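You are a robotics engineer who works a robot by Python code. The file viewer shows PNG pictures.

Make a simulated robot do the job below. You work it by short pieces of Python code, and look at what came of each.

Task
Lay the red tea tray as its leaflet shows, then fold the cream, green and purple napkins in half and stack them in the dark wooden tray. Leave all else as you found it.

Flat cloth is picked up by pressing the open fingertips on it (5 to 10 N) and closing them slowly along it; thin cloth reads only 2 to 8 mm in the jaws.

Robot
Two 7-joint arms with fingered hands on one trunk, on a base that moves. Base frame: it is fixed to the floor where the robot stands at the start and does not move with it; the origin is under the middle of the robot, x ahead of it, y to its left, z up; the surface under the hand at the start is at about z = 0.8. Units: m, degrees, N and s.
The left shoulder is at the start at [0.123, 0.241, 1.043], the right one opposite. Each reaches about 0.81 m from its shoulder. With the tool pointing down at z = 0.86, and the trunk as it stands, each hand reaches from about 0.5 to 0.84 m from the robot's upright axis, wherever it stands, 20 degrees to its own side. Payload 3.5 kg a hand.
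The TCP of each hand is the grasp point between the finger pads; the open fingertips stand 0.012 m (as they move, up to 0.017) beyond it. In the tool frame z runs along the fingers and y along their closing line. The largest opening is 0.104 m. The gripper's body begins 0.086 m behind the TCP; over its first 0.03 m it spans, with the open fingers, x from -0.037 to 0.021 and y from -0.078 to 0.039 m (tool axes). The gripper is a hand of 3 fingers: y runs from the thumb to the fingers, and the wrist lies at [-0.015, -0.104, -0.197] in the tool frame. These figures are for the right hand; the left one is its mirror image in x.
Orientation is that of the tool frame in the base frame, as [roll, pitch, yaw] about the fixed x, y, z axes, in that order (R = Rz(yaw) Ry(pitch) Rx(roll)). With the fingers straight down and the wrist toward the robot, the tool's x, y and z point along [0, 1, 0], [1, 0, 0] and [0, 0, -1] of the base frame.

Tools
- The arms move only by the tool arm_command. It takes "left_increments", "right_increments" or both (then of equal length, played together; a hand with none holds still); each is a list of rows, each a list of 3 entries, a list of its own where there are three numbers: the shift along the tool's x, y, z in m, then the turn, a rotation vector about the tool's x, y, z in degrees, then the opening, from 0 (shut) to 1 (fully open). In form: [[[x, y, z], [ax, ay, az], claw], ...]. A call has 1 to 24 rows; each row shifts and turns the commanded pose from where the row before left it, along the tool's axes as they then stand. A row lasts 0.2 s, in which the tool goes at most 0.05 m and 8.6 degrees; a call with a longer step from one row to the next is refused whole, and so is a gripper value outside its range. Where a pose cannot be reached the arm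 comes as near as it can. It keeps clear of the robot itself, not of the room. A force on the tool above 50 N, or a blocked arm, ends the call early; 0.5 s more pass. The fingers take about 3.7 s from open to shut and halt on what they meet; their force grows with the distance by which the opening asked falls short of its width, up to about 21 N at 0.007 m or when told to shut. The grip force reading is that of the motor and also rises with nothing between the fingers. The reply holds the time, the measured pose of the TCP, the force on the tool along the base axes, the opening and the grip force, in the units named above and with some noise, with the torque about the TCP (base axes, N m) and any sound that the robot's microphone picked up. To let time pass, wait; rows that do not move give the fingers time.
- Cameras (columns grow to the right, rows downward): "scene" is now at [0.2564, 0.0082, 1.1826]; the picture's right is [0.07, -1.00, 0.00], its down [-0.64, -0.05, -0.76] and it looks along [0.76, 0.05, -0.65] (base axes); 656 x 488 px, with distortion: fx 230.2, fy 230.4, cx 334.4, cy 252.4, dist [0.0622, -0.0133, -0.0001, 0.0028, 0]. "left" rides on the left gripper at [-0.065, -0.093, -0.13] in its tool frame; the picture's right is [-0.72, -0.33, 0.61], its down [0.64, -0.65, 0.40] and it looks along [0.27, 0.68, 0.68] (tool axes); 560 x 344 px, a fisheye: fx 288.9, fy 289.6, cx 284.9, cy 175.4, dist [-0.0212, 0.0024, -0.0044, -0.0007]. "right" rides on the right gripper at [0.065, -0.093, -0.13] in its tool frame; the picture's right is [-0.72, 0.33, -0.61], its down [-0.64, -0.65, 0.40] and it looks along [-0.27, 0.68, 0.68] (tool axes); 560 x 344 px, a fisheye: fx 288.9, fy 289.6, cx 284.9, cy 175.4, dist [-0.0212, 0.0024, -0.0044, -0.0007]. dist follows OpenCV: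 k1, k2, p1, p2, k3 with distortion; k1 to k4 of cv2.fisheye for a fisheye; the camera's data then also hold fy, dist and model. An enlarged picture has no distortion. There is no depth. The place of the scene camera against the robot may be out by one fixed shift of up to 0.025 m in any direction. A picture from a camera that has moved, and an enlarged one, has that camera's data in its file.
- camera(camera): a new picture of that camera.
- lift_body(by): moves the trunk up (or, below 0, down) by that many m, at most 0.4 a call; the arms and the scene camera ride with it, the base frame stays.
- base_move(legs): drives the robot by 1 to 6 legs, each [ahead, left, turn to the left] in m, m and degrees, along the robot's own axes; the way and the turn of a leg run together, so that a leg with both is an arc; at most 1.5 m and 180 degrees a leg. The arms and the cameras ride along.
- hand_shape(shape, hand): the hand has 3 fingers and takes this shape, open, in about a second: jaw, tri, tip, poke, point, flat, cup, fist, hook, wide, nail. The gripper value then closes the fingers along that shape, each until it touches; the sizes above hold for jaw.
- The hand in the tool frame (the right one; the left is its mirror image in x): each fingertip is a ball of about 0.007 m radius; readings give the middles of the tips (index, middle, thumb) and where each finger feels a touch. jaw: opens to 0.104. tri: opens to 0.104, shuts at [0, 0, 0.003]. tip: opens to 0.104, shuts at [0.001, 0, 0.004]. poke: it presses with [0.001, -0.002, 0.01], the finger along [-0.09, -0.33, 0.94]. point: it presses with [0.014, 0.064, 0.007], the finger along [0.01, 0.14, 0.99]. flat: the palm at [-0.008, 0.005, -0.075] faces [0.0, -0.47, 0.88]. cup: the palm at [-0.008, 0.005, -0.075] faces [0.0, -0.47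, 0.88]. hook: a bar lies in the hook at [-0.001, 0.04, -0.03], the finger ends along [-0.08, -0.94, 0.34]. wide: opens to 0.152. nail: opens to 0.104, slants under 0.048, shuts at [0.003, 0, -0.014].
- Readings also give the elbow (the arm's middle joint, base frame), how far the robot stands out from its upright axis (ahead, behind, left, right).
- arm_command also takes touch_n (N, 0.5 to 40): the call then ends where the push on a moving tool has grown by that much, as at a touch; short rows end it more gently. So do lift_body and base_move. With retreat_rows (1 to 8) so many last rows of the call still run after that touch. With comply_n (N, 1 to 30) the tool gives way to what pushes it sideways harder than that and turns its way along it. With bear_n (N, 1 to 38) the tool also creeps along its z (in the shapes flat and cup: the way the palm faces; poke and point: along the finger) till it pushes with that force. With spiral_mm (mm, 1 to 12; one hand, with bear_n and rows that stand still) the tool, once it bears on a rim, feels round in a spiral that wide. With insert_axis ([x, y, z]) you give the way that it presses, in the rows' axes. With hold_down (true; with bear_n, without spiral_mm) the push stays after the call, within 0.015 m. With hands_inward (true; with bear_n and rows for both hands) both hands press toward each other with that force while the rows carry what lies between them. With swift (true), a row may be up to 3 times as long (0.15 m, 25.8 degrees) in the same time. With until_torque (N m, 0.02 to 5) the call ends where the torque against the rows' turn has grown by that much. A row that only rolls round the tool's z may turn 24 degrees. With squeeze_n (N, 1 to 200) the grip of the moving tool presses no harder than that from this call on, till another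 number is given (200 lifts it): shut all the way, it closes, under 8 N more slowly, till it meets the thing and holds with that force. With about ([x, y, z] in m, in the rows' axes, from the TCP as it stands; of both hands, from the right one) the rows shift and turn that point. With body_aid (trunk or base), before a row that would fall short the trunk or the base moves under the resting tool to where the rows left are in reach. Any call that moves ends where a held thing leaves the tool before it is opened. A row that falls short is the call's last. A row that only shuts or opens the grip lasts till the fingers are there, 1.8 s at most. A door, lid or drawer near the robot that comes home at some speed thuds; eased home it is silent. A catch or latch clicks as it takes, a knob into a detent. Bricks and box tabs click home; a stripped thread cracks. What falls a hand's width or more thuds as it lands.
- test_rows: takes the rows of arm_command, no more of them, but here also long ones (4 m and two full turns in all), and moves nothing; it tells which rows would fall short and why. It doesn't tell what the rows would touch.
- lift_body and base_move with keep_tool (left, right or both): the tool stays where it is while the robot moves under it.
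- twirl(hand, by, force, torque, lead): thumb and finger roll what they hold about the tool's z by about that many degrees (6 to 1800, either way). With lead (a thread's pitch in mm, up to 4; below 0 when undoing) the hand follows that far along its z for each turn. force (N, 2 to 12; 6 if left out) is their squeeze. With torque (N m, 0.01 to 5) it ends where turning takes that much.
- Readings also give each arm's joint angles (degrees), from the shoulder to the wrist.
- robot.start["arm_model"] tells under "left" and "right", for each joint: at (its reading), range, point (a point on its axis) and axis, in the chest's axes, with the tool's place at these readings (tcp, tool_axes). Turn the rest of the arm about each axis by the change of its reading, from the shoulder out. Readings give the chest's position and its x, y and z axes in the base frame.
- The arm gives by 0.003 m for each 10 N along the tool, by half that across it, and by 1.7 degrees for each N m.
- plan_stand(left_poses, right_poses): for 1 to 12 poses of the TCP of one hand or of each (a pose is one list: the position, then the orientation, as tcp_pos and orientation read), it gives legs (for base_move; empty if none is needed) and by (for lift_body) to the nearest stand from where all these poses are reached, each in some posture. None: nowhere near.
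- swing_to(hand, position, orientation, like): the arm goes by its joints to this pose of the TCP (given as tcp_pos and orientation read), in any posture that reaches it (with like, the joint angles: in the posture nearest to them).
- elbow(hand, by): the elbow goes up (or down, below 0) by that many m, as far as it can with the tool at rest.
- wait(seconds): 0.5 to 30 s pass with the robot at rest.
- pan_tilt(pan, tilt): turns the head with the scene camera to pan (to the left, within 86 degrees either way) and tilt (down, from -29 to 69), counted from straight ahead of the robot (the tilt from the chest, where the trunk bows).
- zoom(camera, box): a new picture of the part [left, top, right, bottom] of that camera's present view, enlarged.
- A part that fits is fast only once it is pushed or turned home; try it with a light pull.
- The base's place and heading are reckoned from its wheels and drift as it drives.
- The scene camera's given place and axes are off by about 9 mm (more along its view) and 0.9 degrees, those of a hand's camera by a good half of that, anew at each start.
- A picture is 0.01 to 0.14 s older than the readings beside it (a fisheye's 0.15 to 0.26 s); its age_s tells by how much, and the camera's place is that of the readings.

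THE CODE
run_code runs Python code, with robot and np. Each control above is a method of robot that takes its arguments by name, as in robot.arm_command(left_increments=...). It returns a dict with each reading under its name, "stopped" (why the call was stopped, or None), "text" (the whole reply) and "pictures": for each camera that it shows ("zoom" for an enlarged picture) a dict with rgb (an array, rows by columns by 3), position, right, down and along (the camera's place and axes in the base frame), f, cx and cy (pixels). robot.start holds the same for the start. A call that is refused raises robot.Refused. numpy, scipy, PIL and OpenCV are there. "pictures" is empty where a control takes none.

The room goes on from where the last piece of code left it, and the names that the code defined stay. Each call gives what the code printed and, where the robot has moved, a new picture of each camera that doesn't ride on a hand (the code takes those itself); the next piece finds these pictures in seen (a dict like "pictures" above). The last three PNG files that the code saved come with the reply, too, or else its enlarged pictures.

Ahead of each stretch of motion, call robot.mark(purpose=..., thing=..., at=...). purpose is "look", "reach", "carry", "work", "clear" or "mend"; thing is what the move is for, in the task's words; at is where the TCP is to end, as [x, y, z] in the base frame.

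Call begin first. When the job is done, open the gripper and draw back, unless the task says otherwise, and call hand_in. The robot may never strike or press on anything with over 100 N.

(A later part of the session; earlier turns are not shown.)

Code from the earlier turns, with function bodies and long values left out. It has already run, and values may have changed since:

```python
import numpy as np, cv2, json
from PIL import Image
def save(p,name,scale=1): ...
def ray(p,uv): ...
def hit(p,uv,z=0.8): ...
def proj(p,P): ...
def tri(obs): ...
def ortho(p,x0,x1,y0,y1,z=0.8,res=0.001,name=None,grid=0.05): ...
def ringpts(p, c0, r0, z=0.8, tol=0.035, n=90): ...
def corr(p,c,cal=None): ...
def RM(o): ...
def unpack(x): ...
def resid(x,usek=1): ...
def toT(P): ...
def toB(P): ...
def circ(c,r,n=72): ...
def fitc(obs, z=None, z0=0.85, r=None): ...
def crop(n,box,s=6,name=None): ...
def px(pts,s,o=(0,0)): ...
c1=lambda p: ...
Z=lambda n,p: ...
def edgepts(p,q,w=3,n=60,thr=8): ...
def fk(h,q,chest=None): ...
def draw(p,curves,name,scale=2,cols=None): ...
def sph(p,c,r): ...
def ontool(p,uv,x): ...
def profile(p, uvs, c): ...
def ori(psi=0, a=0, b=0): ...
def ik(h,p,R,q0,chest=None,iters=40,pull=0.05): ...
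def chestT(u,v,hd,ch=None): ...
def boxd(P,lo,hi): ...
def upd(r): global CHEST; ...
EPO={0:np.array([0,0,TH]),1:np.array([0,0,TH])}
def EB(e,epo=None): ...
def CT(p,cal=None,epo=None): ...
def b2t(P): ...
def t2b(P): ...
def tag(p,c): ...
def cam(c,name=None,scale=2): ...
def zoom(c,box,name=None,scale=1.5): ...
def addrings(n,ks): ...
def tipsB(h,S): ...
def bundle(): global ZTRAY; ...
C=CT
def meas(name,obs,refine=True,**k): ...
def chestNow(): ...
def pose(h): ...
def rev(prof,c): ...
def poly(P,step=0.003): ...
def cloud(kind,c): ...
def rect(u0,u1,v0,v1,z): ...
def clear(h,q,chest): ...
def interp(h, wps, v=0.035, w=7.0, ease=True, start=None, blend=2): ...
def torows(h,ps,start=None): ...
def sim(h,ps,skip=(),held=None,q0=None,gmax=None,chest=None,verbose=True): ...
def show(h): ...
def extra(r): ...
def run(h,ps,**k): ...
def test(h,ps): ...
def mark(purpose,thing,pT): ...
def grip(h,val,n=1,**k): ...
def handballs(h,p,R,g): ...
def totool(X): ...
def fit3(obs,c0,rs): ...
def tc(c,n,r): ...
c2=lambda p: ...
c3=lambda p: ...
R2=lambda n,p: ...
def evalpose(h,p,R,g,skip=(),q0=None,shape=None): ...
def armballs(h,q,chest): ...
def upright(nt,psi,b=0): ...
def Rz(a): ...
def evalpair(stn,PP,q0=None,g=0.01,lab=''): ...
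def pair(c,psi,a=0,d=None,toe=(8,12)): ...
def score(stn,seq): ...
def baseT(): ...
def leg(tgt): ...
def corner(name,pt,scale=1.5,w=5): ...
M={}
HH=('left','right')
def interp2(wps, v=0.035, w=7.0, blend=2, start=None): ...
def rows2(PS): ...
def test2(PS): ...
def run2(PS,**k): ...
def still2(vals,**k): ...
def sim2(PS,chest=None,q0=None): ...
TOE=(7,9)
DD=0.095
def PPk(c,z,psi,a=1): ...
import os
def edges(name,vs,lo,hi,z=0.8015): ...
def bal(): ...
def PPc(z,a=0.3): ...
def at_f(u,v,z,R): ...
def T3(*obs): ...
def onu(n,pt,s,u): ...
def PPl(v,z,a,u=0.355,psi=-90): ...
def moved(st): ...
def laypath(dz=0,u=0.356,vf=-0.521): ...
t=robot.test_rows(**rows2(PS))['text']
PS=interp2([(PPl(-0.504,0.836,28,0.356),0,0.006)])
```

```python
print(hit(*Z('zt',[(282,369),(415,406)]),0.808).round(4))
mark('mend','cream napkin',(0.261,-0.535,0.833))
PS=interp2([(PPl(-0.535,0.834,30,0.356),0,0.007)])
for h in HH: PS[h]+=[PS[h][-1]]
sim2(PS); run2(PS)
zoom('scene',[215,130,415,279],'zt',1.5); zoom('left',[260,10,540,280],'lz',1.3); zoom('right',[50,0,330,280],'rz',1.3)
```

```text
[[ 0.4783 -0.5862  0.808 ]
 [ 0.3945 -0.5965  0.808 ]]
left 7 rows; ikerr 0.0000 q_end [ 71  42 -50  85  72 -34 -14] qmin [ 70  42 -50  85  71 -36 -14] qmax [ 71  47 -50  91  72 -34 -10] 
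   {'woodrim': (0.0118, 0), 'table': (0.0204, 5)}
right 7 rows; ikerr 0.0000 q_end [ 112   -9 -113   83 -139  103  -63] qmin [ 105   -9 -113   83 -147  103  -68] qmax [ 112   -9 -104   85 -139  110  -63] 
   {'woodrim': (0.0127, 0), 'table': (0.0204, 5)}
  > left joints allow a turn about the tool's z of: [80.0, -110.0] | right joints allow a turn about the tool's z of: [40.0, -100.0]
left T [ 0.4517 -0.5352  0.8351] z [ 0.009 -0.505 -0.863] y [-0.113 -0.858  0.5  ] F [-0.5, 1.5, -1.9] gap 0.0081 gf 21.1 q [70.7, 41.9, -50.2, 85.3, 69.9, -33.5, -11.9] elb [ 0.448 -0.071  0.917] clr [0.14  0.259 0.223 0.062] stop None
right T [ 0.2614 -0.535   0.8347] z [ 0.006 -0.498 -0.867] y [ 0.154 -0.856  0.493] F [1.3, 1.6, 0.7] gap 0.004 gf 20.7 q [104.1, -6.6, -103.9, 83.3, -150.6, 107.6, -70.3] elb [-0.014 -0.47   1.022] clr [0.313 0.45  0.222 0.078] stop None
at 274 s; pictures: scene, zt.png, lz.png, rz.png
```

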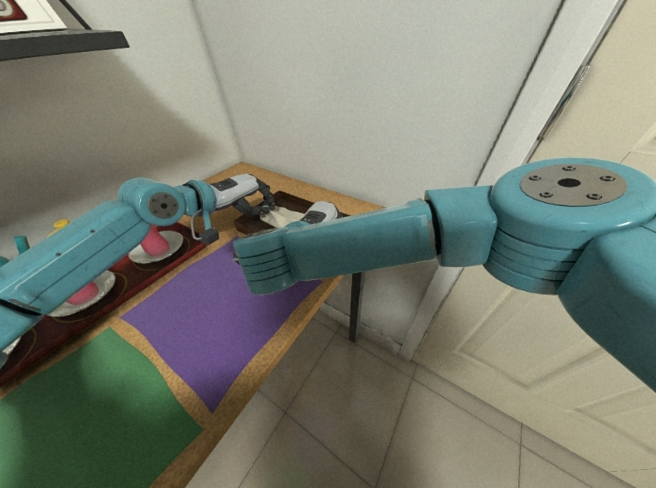

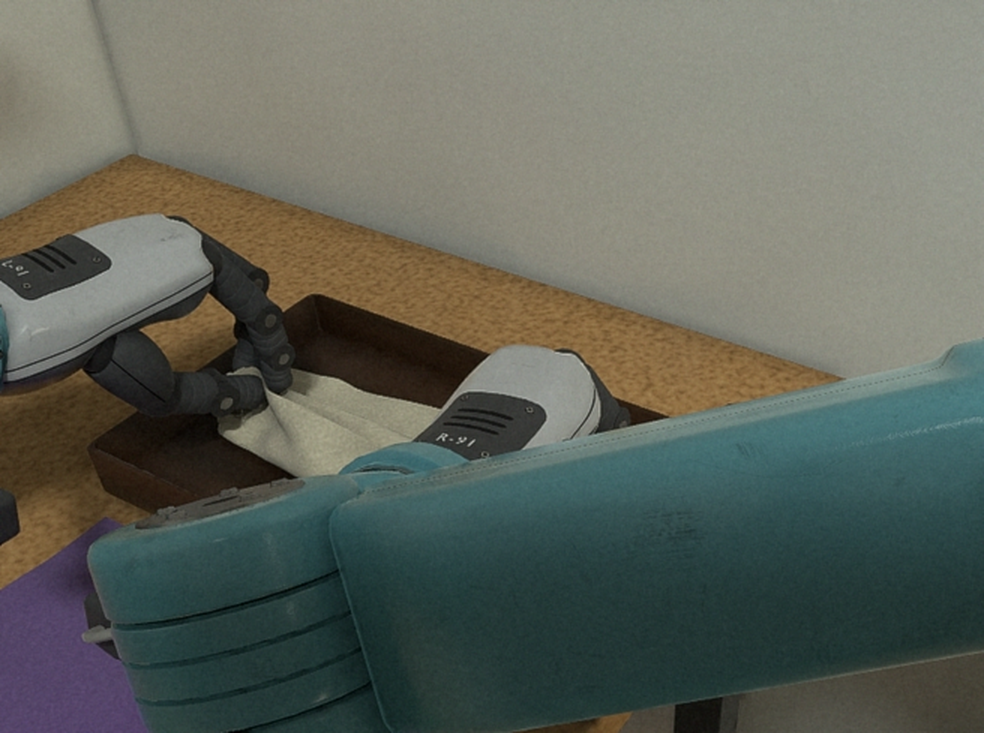

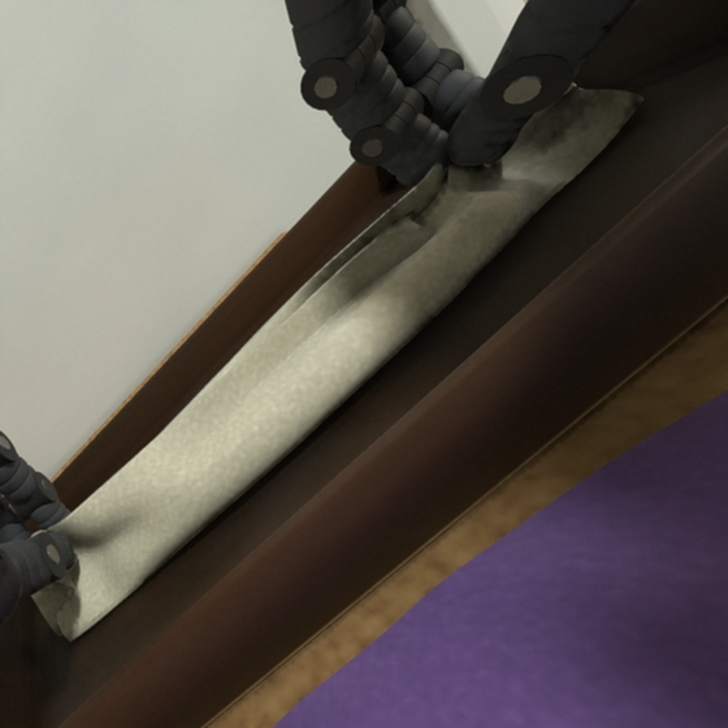

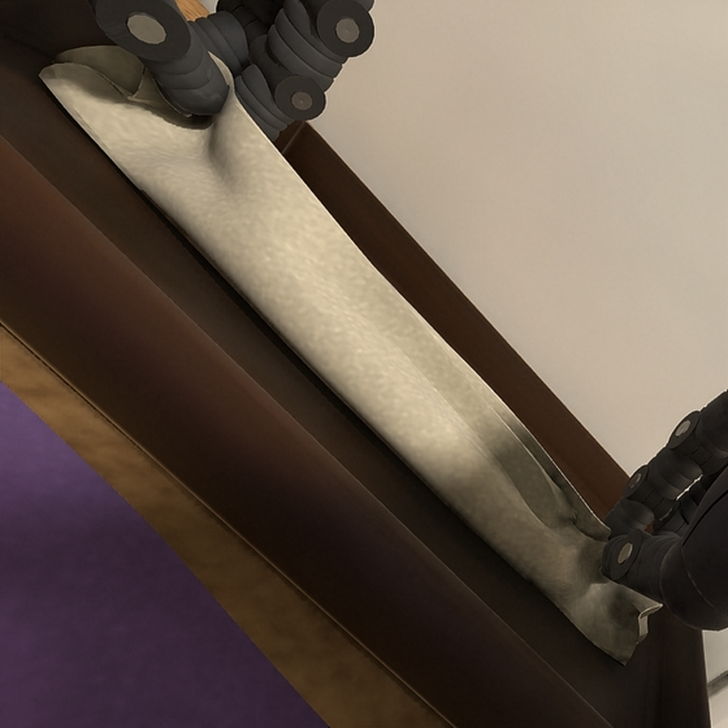

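```python
def laypath(dz=0,u=0.356,vf=-0.523):
    return [(PPl(-0.652,0.912,22,u),0,0.015),(PPl(-0.62,0.888,24,u),0,0.013),(PPl(-0.578,0.855+dz/2,26,u),0,0.013),(PPl(vf-0.018,0.828+dz,27,u),0,0.011),(PPl(vf,0.821+dz,27,u),0,0.007)]
mark('mend','cream napkin',(0.261,-0.523,0.821))
PS=interp2([(PPl(-0.555,0.90,26,0.356),0,0.02),(PPl(-0.585,0.946,22,0.356),0,0.02),(PPl(-0.655,0.948,20,0.356),0,0.018)])
for h in HH: PS[h]+=[PS[h][-1]]
sim2(PS); t=robot.test_rows(**rows2(PS))['text']; print(t[:60])
if t.startswith('every row'):
    run2(PS)
    PS=interp2(laypath())
    for h in HH: PS[h]+=[PS[h][-1]]
    sim2(PS); t=robot.test_rows(**rows2(PS))['text']; print(t[:60])
    zoom('scene',[215,130,415,279],'zt',1.5); cam('left','l67'); cam('right','r67')
```

```text
left 13 rows; ikerr 0.0000 q_end [105   8 -50  24  80 -53 -35] qmin [ 72   8 -52  24  70 -54 -35] qmax [105  41 -50  85  80 -35 -10] 
   {'woodrim': (0.029, 0), 'table': (0.0302, 0)}
right 13 rows; ikerr 0.0000 q_end [ 123    1 -105   67 -126   85  -89] qmin [ 106   -6 -105   67 -148   85  -90] qmax [ 123    1 -101   84 -126  107  -70] 
   {'table': (0.0299, 0), 'woodrim': (0.0353, 0)}
every row is in reach
left fingertips at the last pose, as n
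  > left joints allow a turn about the tool's z of: [0.0, 0.0] | right joints allow a turn about the tool's z of: [40.0, -70.0]
left T [ 0.4511 -0.6546  0.9479] z [-0.001 -0.341 -0.94 ] y [-0.126 -0.932  0.338] F [-0.5, 0.7, -1.2] gap 0.0081 gf 20.7 q [104.7, 7.5, -49.3, 23.9, 79.3, -52.9, -35.8] elb [ 0.359 -0.243  1.051] clr [0.043 0.257 0.086 0.185] stop None
right T [ 0.2611 -0.6551  0.948 ] z [-0.    -0.344 -0.939] y [ 0.157 -0.927  0.34 ] F [0.8, 1.6, 0.5] gap 0.004 gf 20.8 q [118.4, 1.8, -97.5, 66.7, -133.5, 88.7, -92.4] elb [-0.05  -0.494  1.1  ] clr [0.246 0.45  0.086 0.206] stop None
left 19 rows; ikerr 0.0000 q_end [ 69  42 -48  86  70 -37 -13] qmin [ 69   9 -51  27  70 -52 -34] qmax [103  42 -48  86  79 -37 -13] 
   {'table': (0.0077, 18), 'woodrim': (0.01, 18), 'glass2': (0.0395, 18)}
right 19 rows; ikerr 0.0000 q_end [ 115  -12 -117   83 -131   98  -58] qmin [ 115  -12 -117   67 -135   88  -91] qmax [ 118    2  -99   83 -131   98  -58] 
   {'table': (0.0077, 18), 'woodrim': (0.0101, 18)}
every row is in reach
left fingertips at the last pose, as n
at 278 s; pictures: scene, zt.png, l67.png, r67.png
```

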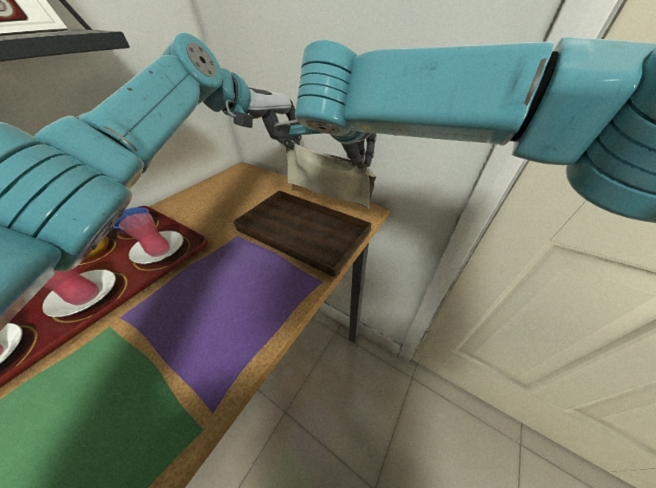

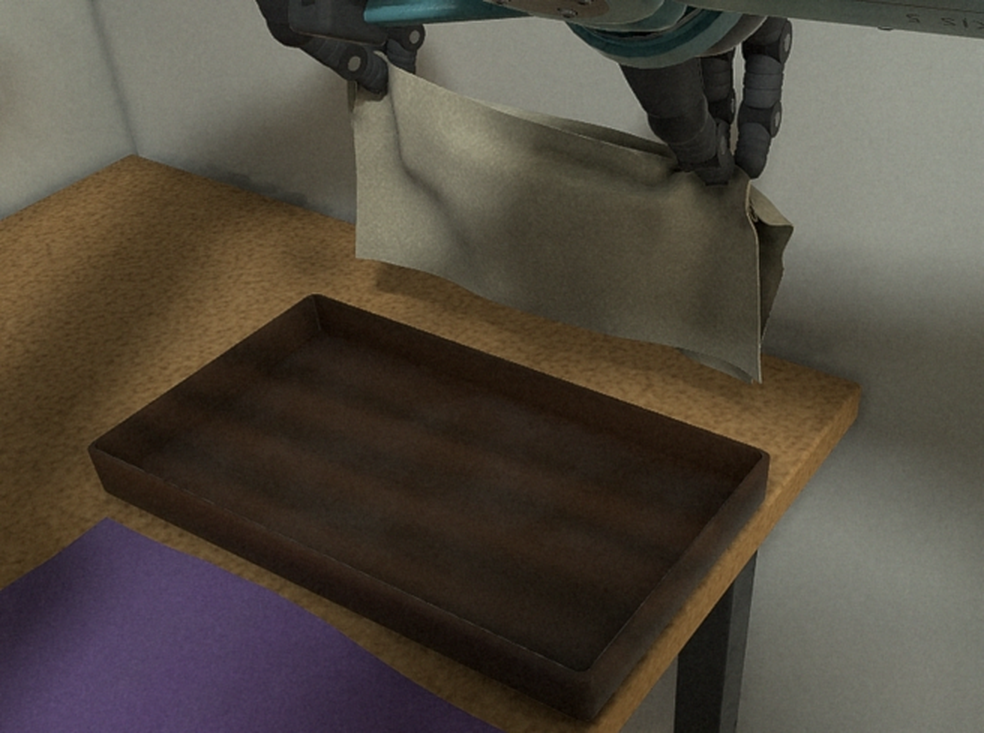

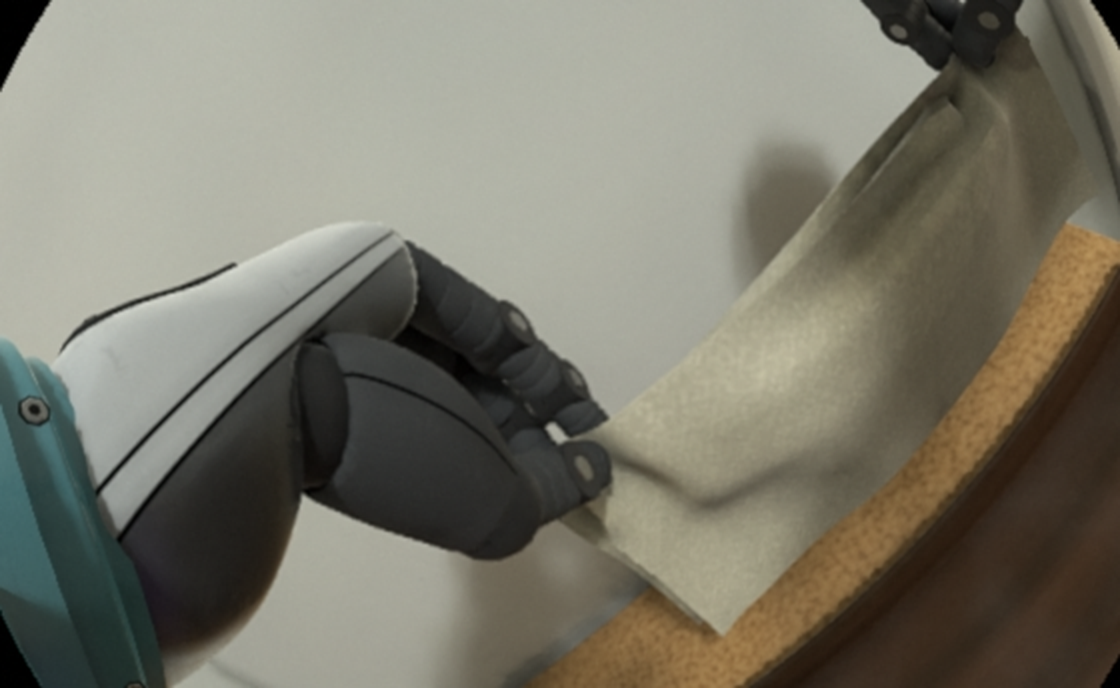

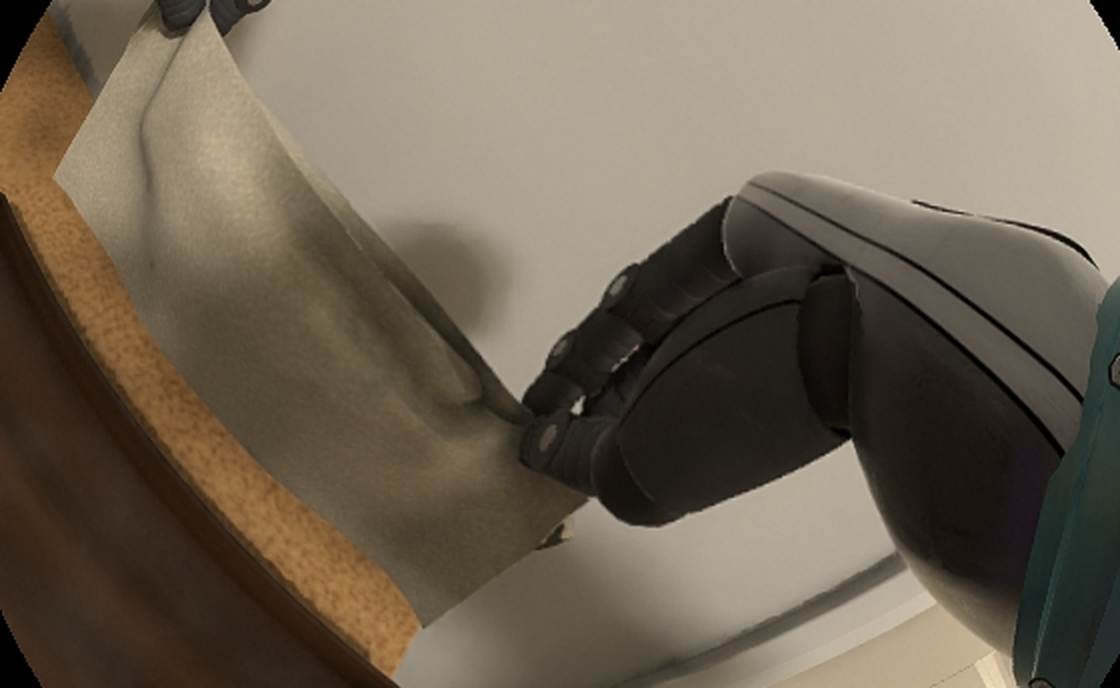

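```python
mark('carry','cream napkin',(0.261,-0.523,0.821))
run2(PS)
zoom('scene',[215,130,415,279],'zt',1.5); zoom('left',[260,10,540,280],'lz',1.3); zoom('right',[50,0,330,280],'rz',1.3)
```

```text
> left joints allow a turn about the tool's z of: [80.0, -130.0] | right joints allow a turn about the tool's z of: [40.0, -100.0]
left T [ 0.45   -0.5231  0.8211] z [ 0.001 -0.454 -0.891] y [-0.122 -0.885  0.45 ] F [-0.1, 0.6, -0.3] gap 0.0081 gf 20.8 q [70.1, 42.8, -50.5, 86.0, 70.8, -36.2, -12.3] elb [ 0.45  -0.066  0.917] clr [0.143 0.258 0.229 0.062] stop None
right T [ 0.2601 -0.5227  0.8214] z [-0.001 -0.46  -0.888] y [ 0.162 -0.876  0.454] F [1.5, 1.0, 0.9] gap 0.004 gf 21.3 q [101.7, -6.7, -102.3, 83.8, -151.0, 108.1, -70.9] elb [-0.014 -0.469  1.011] clr [0.318 0.452 0.231 0.071] stop None
at 282 s; pictures: scene, zt.png, lz.png, rz.png
```

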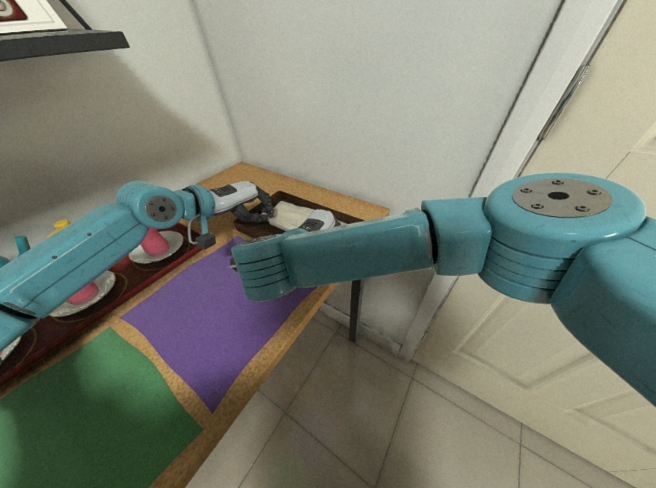

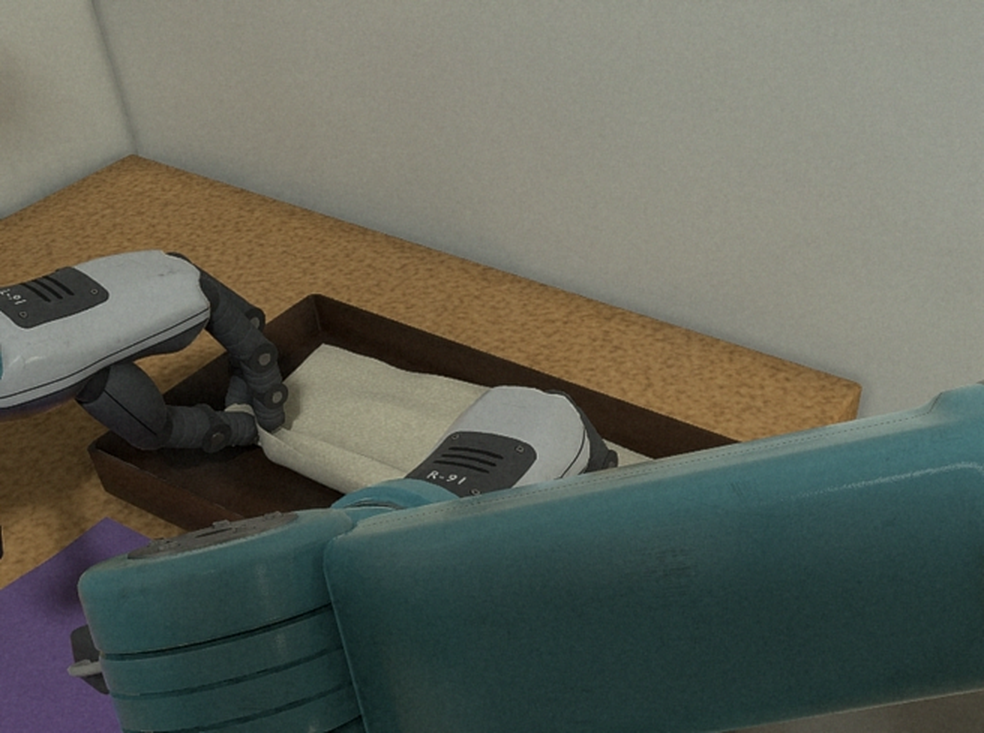

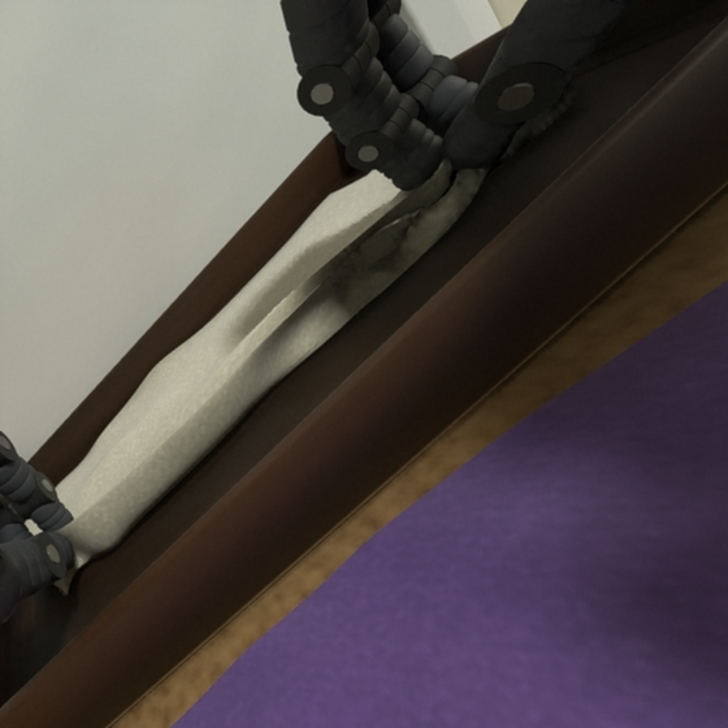

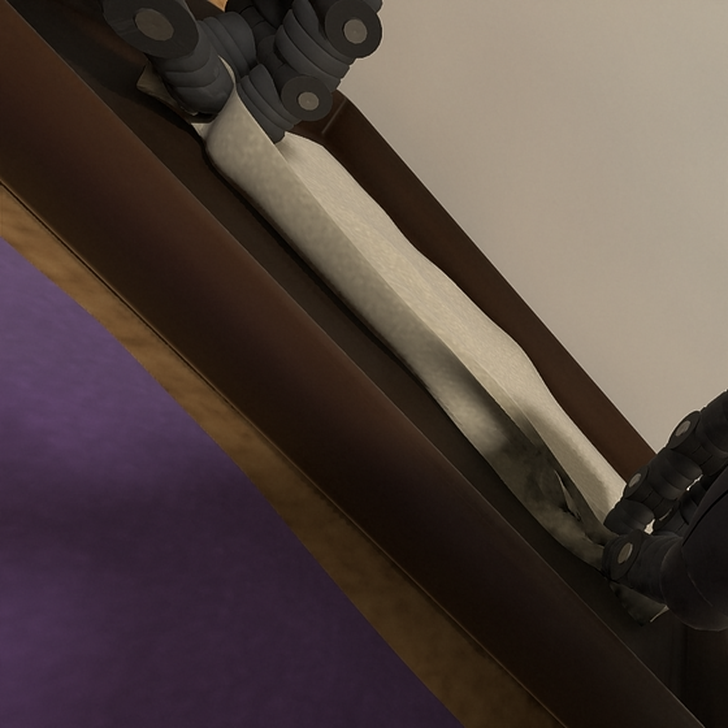

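```python
def release(vf=-0.523,dz=0,u=0.356):
    PS={h:[] for h in HH}
    for v,z,a,g in [(vf+0.003,0.823,27,0),(vf+0.005,0.826,27,0.1),(vf+0.006,0.828,27,0.18),(vf+0.008,0.830,26,0.22),(vf+0.014,0.835,25,0.22),(vf+0.024,0.843,24,0.22),(vf+0.036,0.855,22,0.25),(vf+0.048,0.872,19,0.3),(vf+0.056,0.892,16,0.35),(vf+0.06,0.905,14,0.4),(vf+0.06,0.905,14,0.4)]:
        PP=PPl(v,z+dz,a,u)
        for h in HH: PS[h].append(PP[h]+(g,))
    return PS
PS=release(); sim2(PS); t=robot.test_rows(**rows2(PS))['text']; print(t[:200])
if t.startswith('every row'):
    mark('clear','cream napkin',PS['right'][-1][0])
    run2(PS)
    zoom('scene',[215,150,415,299],'zt',1.5); cam('left','l68'); cam('right','r68')
```

```text
left 11 rows; ikerr 0.0000 q_end [ 83  49 -50  94  76 -61  -3] qmin [ 70  43 -50  87  71 -61 -12] qmax [ 83  50 -49  95  76 -36  -3] 
   {'woodrim': (0.0043, 5), 'table': (0.0097, 0)}
right 11 rows; ikerr 0.0000 q_end [ 122   -9  -99   87 -119  104  -66] qmin [ 103  -10 -106   84 -148  104  -69] qmax [ 122   -7  -98   88 -119  108  -64] 
   {'woodrim': (0.0044, 5), 'table': (0.0097, 0)}
every row is in reach
left fingertips at the last pose, as now bent (base frame): [[0.596, -0.258, 0.903], [0.612, -0.25, 0.905], [0.597, -0.244, 0.905]]
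right fingertips at the last pose, as now bent
  > left joints allow a turn about the tool's z of: [90.0, -180.0] | right joints allow a turn about the tool's z of: [40.0, -90.0]
left T [ 0.4513 -0.463   0.904 ] z [-0.    -0.244 -0.97 ] y [-0.123 -0.963  0.242] F [0.0, 0.5, -1.1] gap 0.04 gf 0.0 q [82.4, 49.3, -49.5, 94.6, 75.8, -61.0, -3.1] elb [ 0.473 -0.054  0.973] clr [0.053 0.257 0.267 0.118] stop None
right T [ 0.2608 -0.4635  0.9043] z [ 0.002 -0.234 -0.972] y [ 0.156 -0.96   0.232] F [0.5, 0.6, 0.7] gap 0.0387 gf 0.0 q [115.0, -7.8, -92.7, 87.4, -127.0, 110.2, -70.0] elb [-0.01  -0.463  1.085] clr [0.254 0.45  0.239 0.172] stop None
at 284 s; pictures: scene, zt.png, l68.png, r68.png
```

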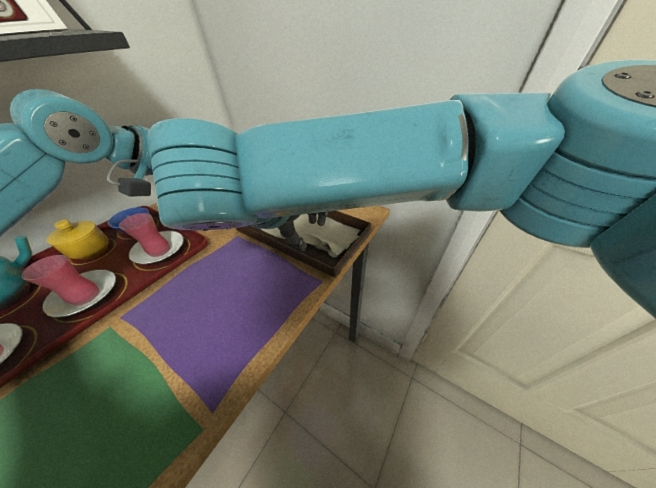

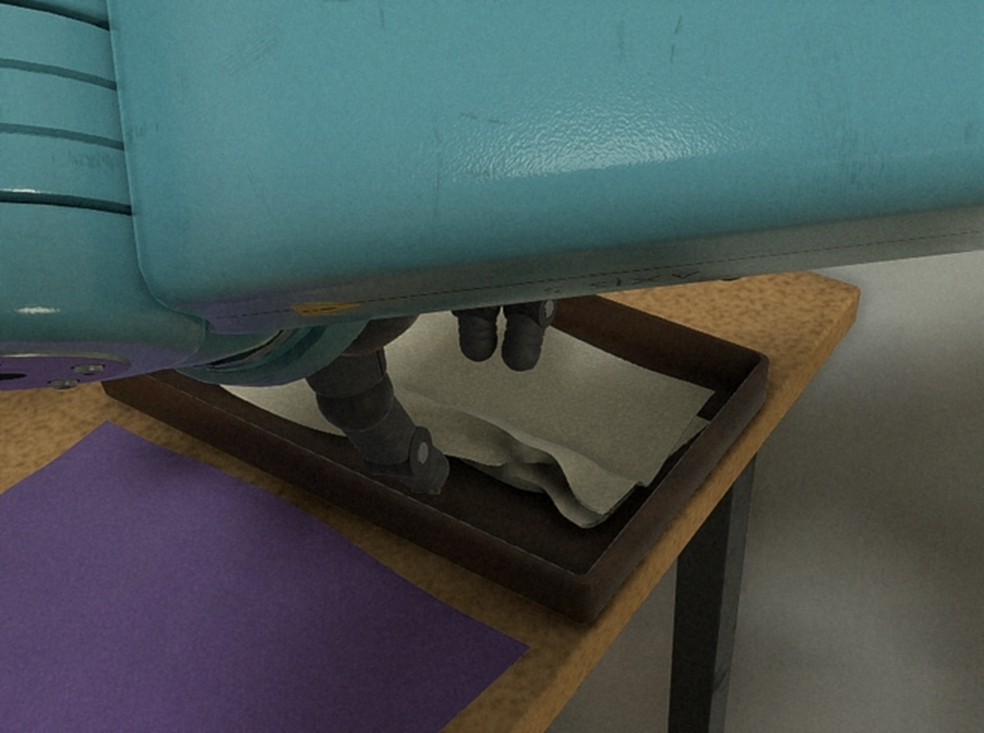

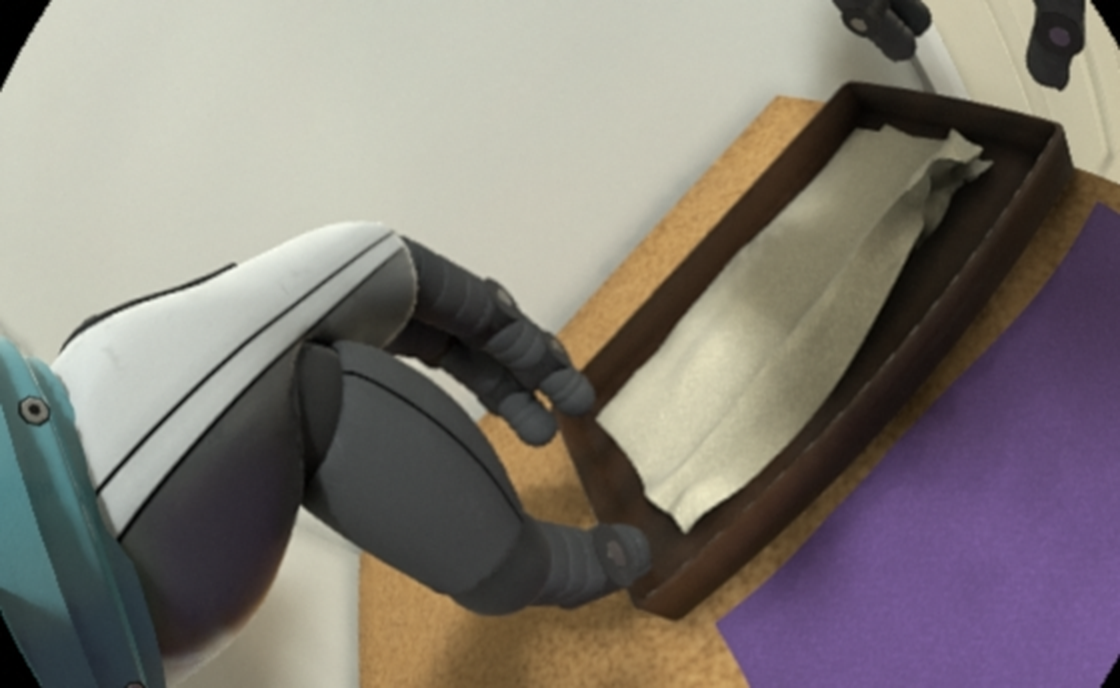

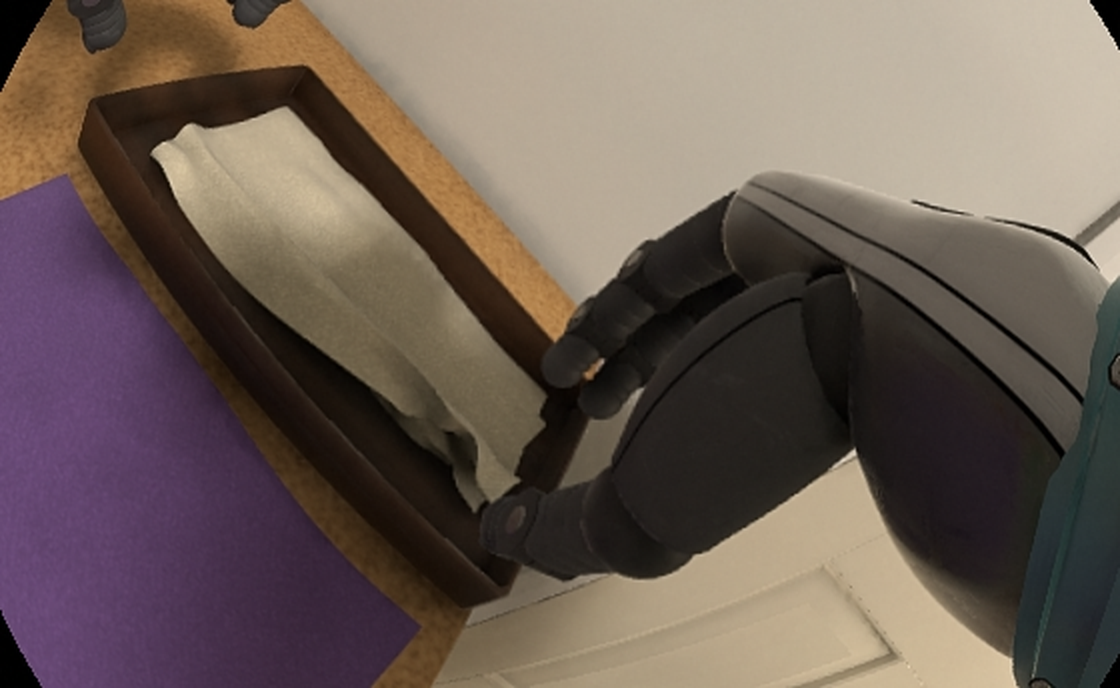

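```python
ims=[]
for n in ('l68','r68'):
    ortho(C(n),0.19,0.52,-0.66,-0.45,z=0.808,res=0.0004,name='tmp',grid=0.05); ims.append(np.array(Image.open('tmp.png')))
os.remove('tmp.png'); 
zoom('right',[160,160,300,280],'rz',1.3); zoom('left',[410,40,530,150],'lz',1.3)
Image.fromarray(np.hstack(ims)).save('o3.png')
```

```text
at 284 s; pictures: rz.png, lz.png, o3.png
```

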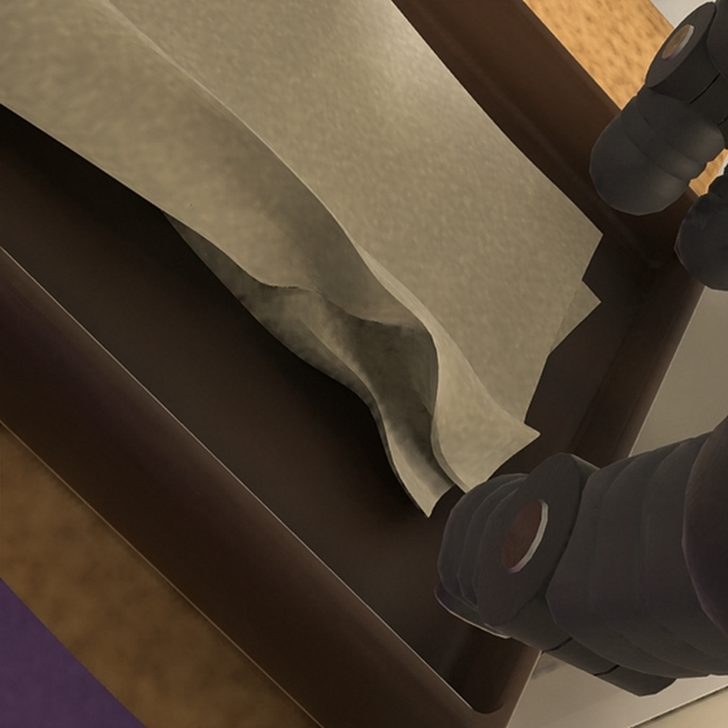

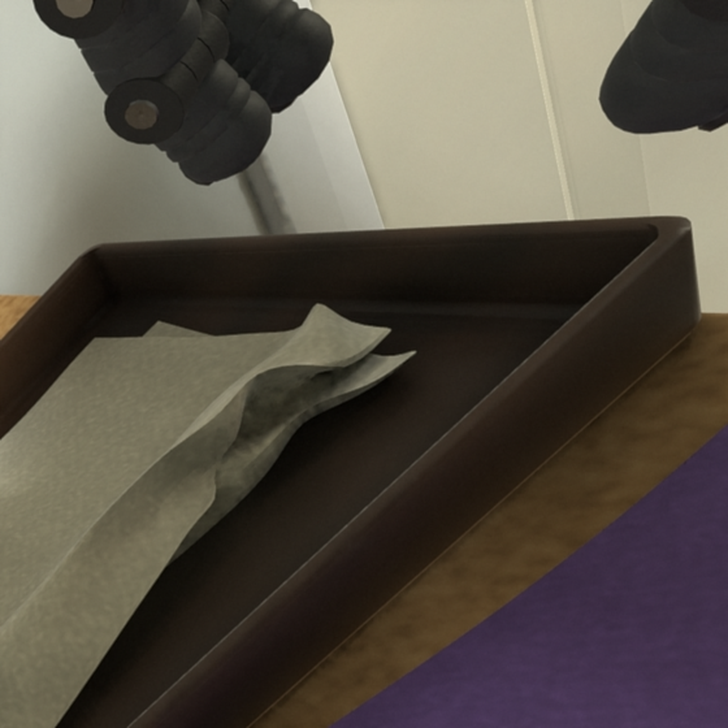

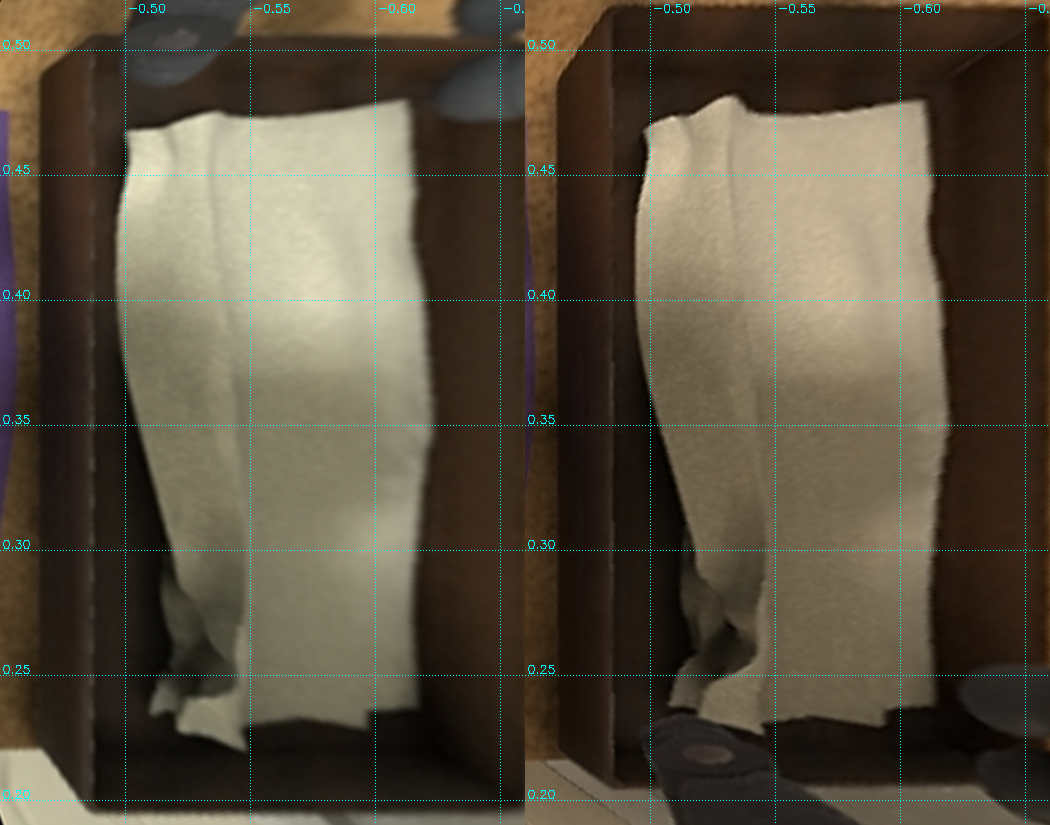

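```python
def relpair(z,ahead=0.555,left=0.0,psi=0,a=0):
    b=baseT(); c=np.array([b[0],b[1],z])+Rz(b[2])@[ahead,left,0]; return pair(c,b[2]+psi,a,DD,TOE)
GC=np.mean([M['gFL'],M['gFR'],M['gNR'],M['gNL']],0); print(GC)
mark('reach','green napkin',(GC[0]+0.008,GC[1]-DD,0.812))
PS=interp2([(relpair(0.905),0.44)],v=0.025,w=5); sim2(PS); t=robot.test_rows(**rows2(PS))['text']; print(t[:40])
if t.startswith('every row'):
    run2(PS)
    zoom('scene',[215,170,415,319],'zt',1.5)
    SG=(-0.195,-0.058,-0.8)
    r=upd(robot.base_move(legs=[leg(SG)])); extra(r); print(baseT(),r['stopped'])
    EPO[4]=EPO[3].copy(); EP=4
    for h in HH: show(h)
    zoom('scene',[225,190,445,354],'zg3',1.5)
    ortho(C('zg3'),0.2,0.52,-0.23,0.09,z=0.8015,res=0.0004,name='og',grid=0.05)
```

```text
[ 0.3546 -0.0642  0.801 ]
left 9 rows; ikerr 0.0000 q_end [ 94  31 -64 116  53 -99  65] qmin [ 83  31 -64  97  52 -99   3] qmax [ 94  49 -50 116  73 -62  65] 
   {}
right 9 rows; ikerr 0.0000 q_end [ 120   37  -94  116 -114   77 -105] qmin [ 116   -5  -95   91 -125   77 -105] qmax [ 121   37  -94  116 -114  108  -70] 
   {}
every row is in reach
left fingertips at
  > left joints allow a turn about the tool's z of: [200.0, -140.0] | right joints allow a turn about the tool's z of: [310.0, -40.0]
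left T [ 0.2893 -0.4421  0.9058] z [-0.002  0.001 -1.   ] y [ 0.425 -0.905 -0.002] F [-0.2, 1.0, -0.9] gap 0.0451 gf 0.0 q [91.9, 29.7, -60.8, 115.7, 51.0, -101.3, 63.5] elb [ 0.434 -0.157  0.987] clr [0.136 0.299 0.266 0.132] stop None
right T [ 0.1278 -0.5432  0.9055] z [ 0.005 -0.005 -1.   ] y [ 0.656 -0.755  0.007] F [-0.6, 1.2, 0.2] gap 0.0438 gf 0.0 q [118.0, 36.6, -91.5, 116.5, -115.2, 79.2, -105.7] elb [-0.222 -0.551  1.094] clr [0.423 0.618 0.151 0.174] stop None
[-0.1914 -0.0585 -1.1389] None
left T [0.3651 0.0253 0.9059] z [-0.002 -0.001 -1.   ] y [ 0.99  -0.142 -0.002] F [0.3, 0.0, -1.0] gap 0.0451 gf 0.0 q [91.9, 29.7, -60.8, 115.7, 51.1, -101.3, 63.4] elb [0.207 0.304 0.987] clr [0.186 0.37  0.704 0.132] stop None
right T [ 0.3613 -0.1649  0.9056] z [ 0.007 -0.001 -1.   ] y [0.991 0.132 0.007] F [-0.9, -0.3, -0.2] gap 0.0438 gf 0.1 q [118.0, 36.5, -91.5, 116.4, -115.3, 79.3, -105.6] elb [ 0.176 -0.461  1.094] clr [0.19  0.375 0.241 0.174] stop None
at 290 s; pictures: scene, zt.png, zg3.png, og.png
```

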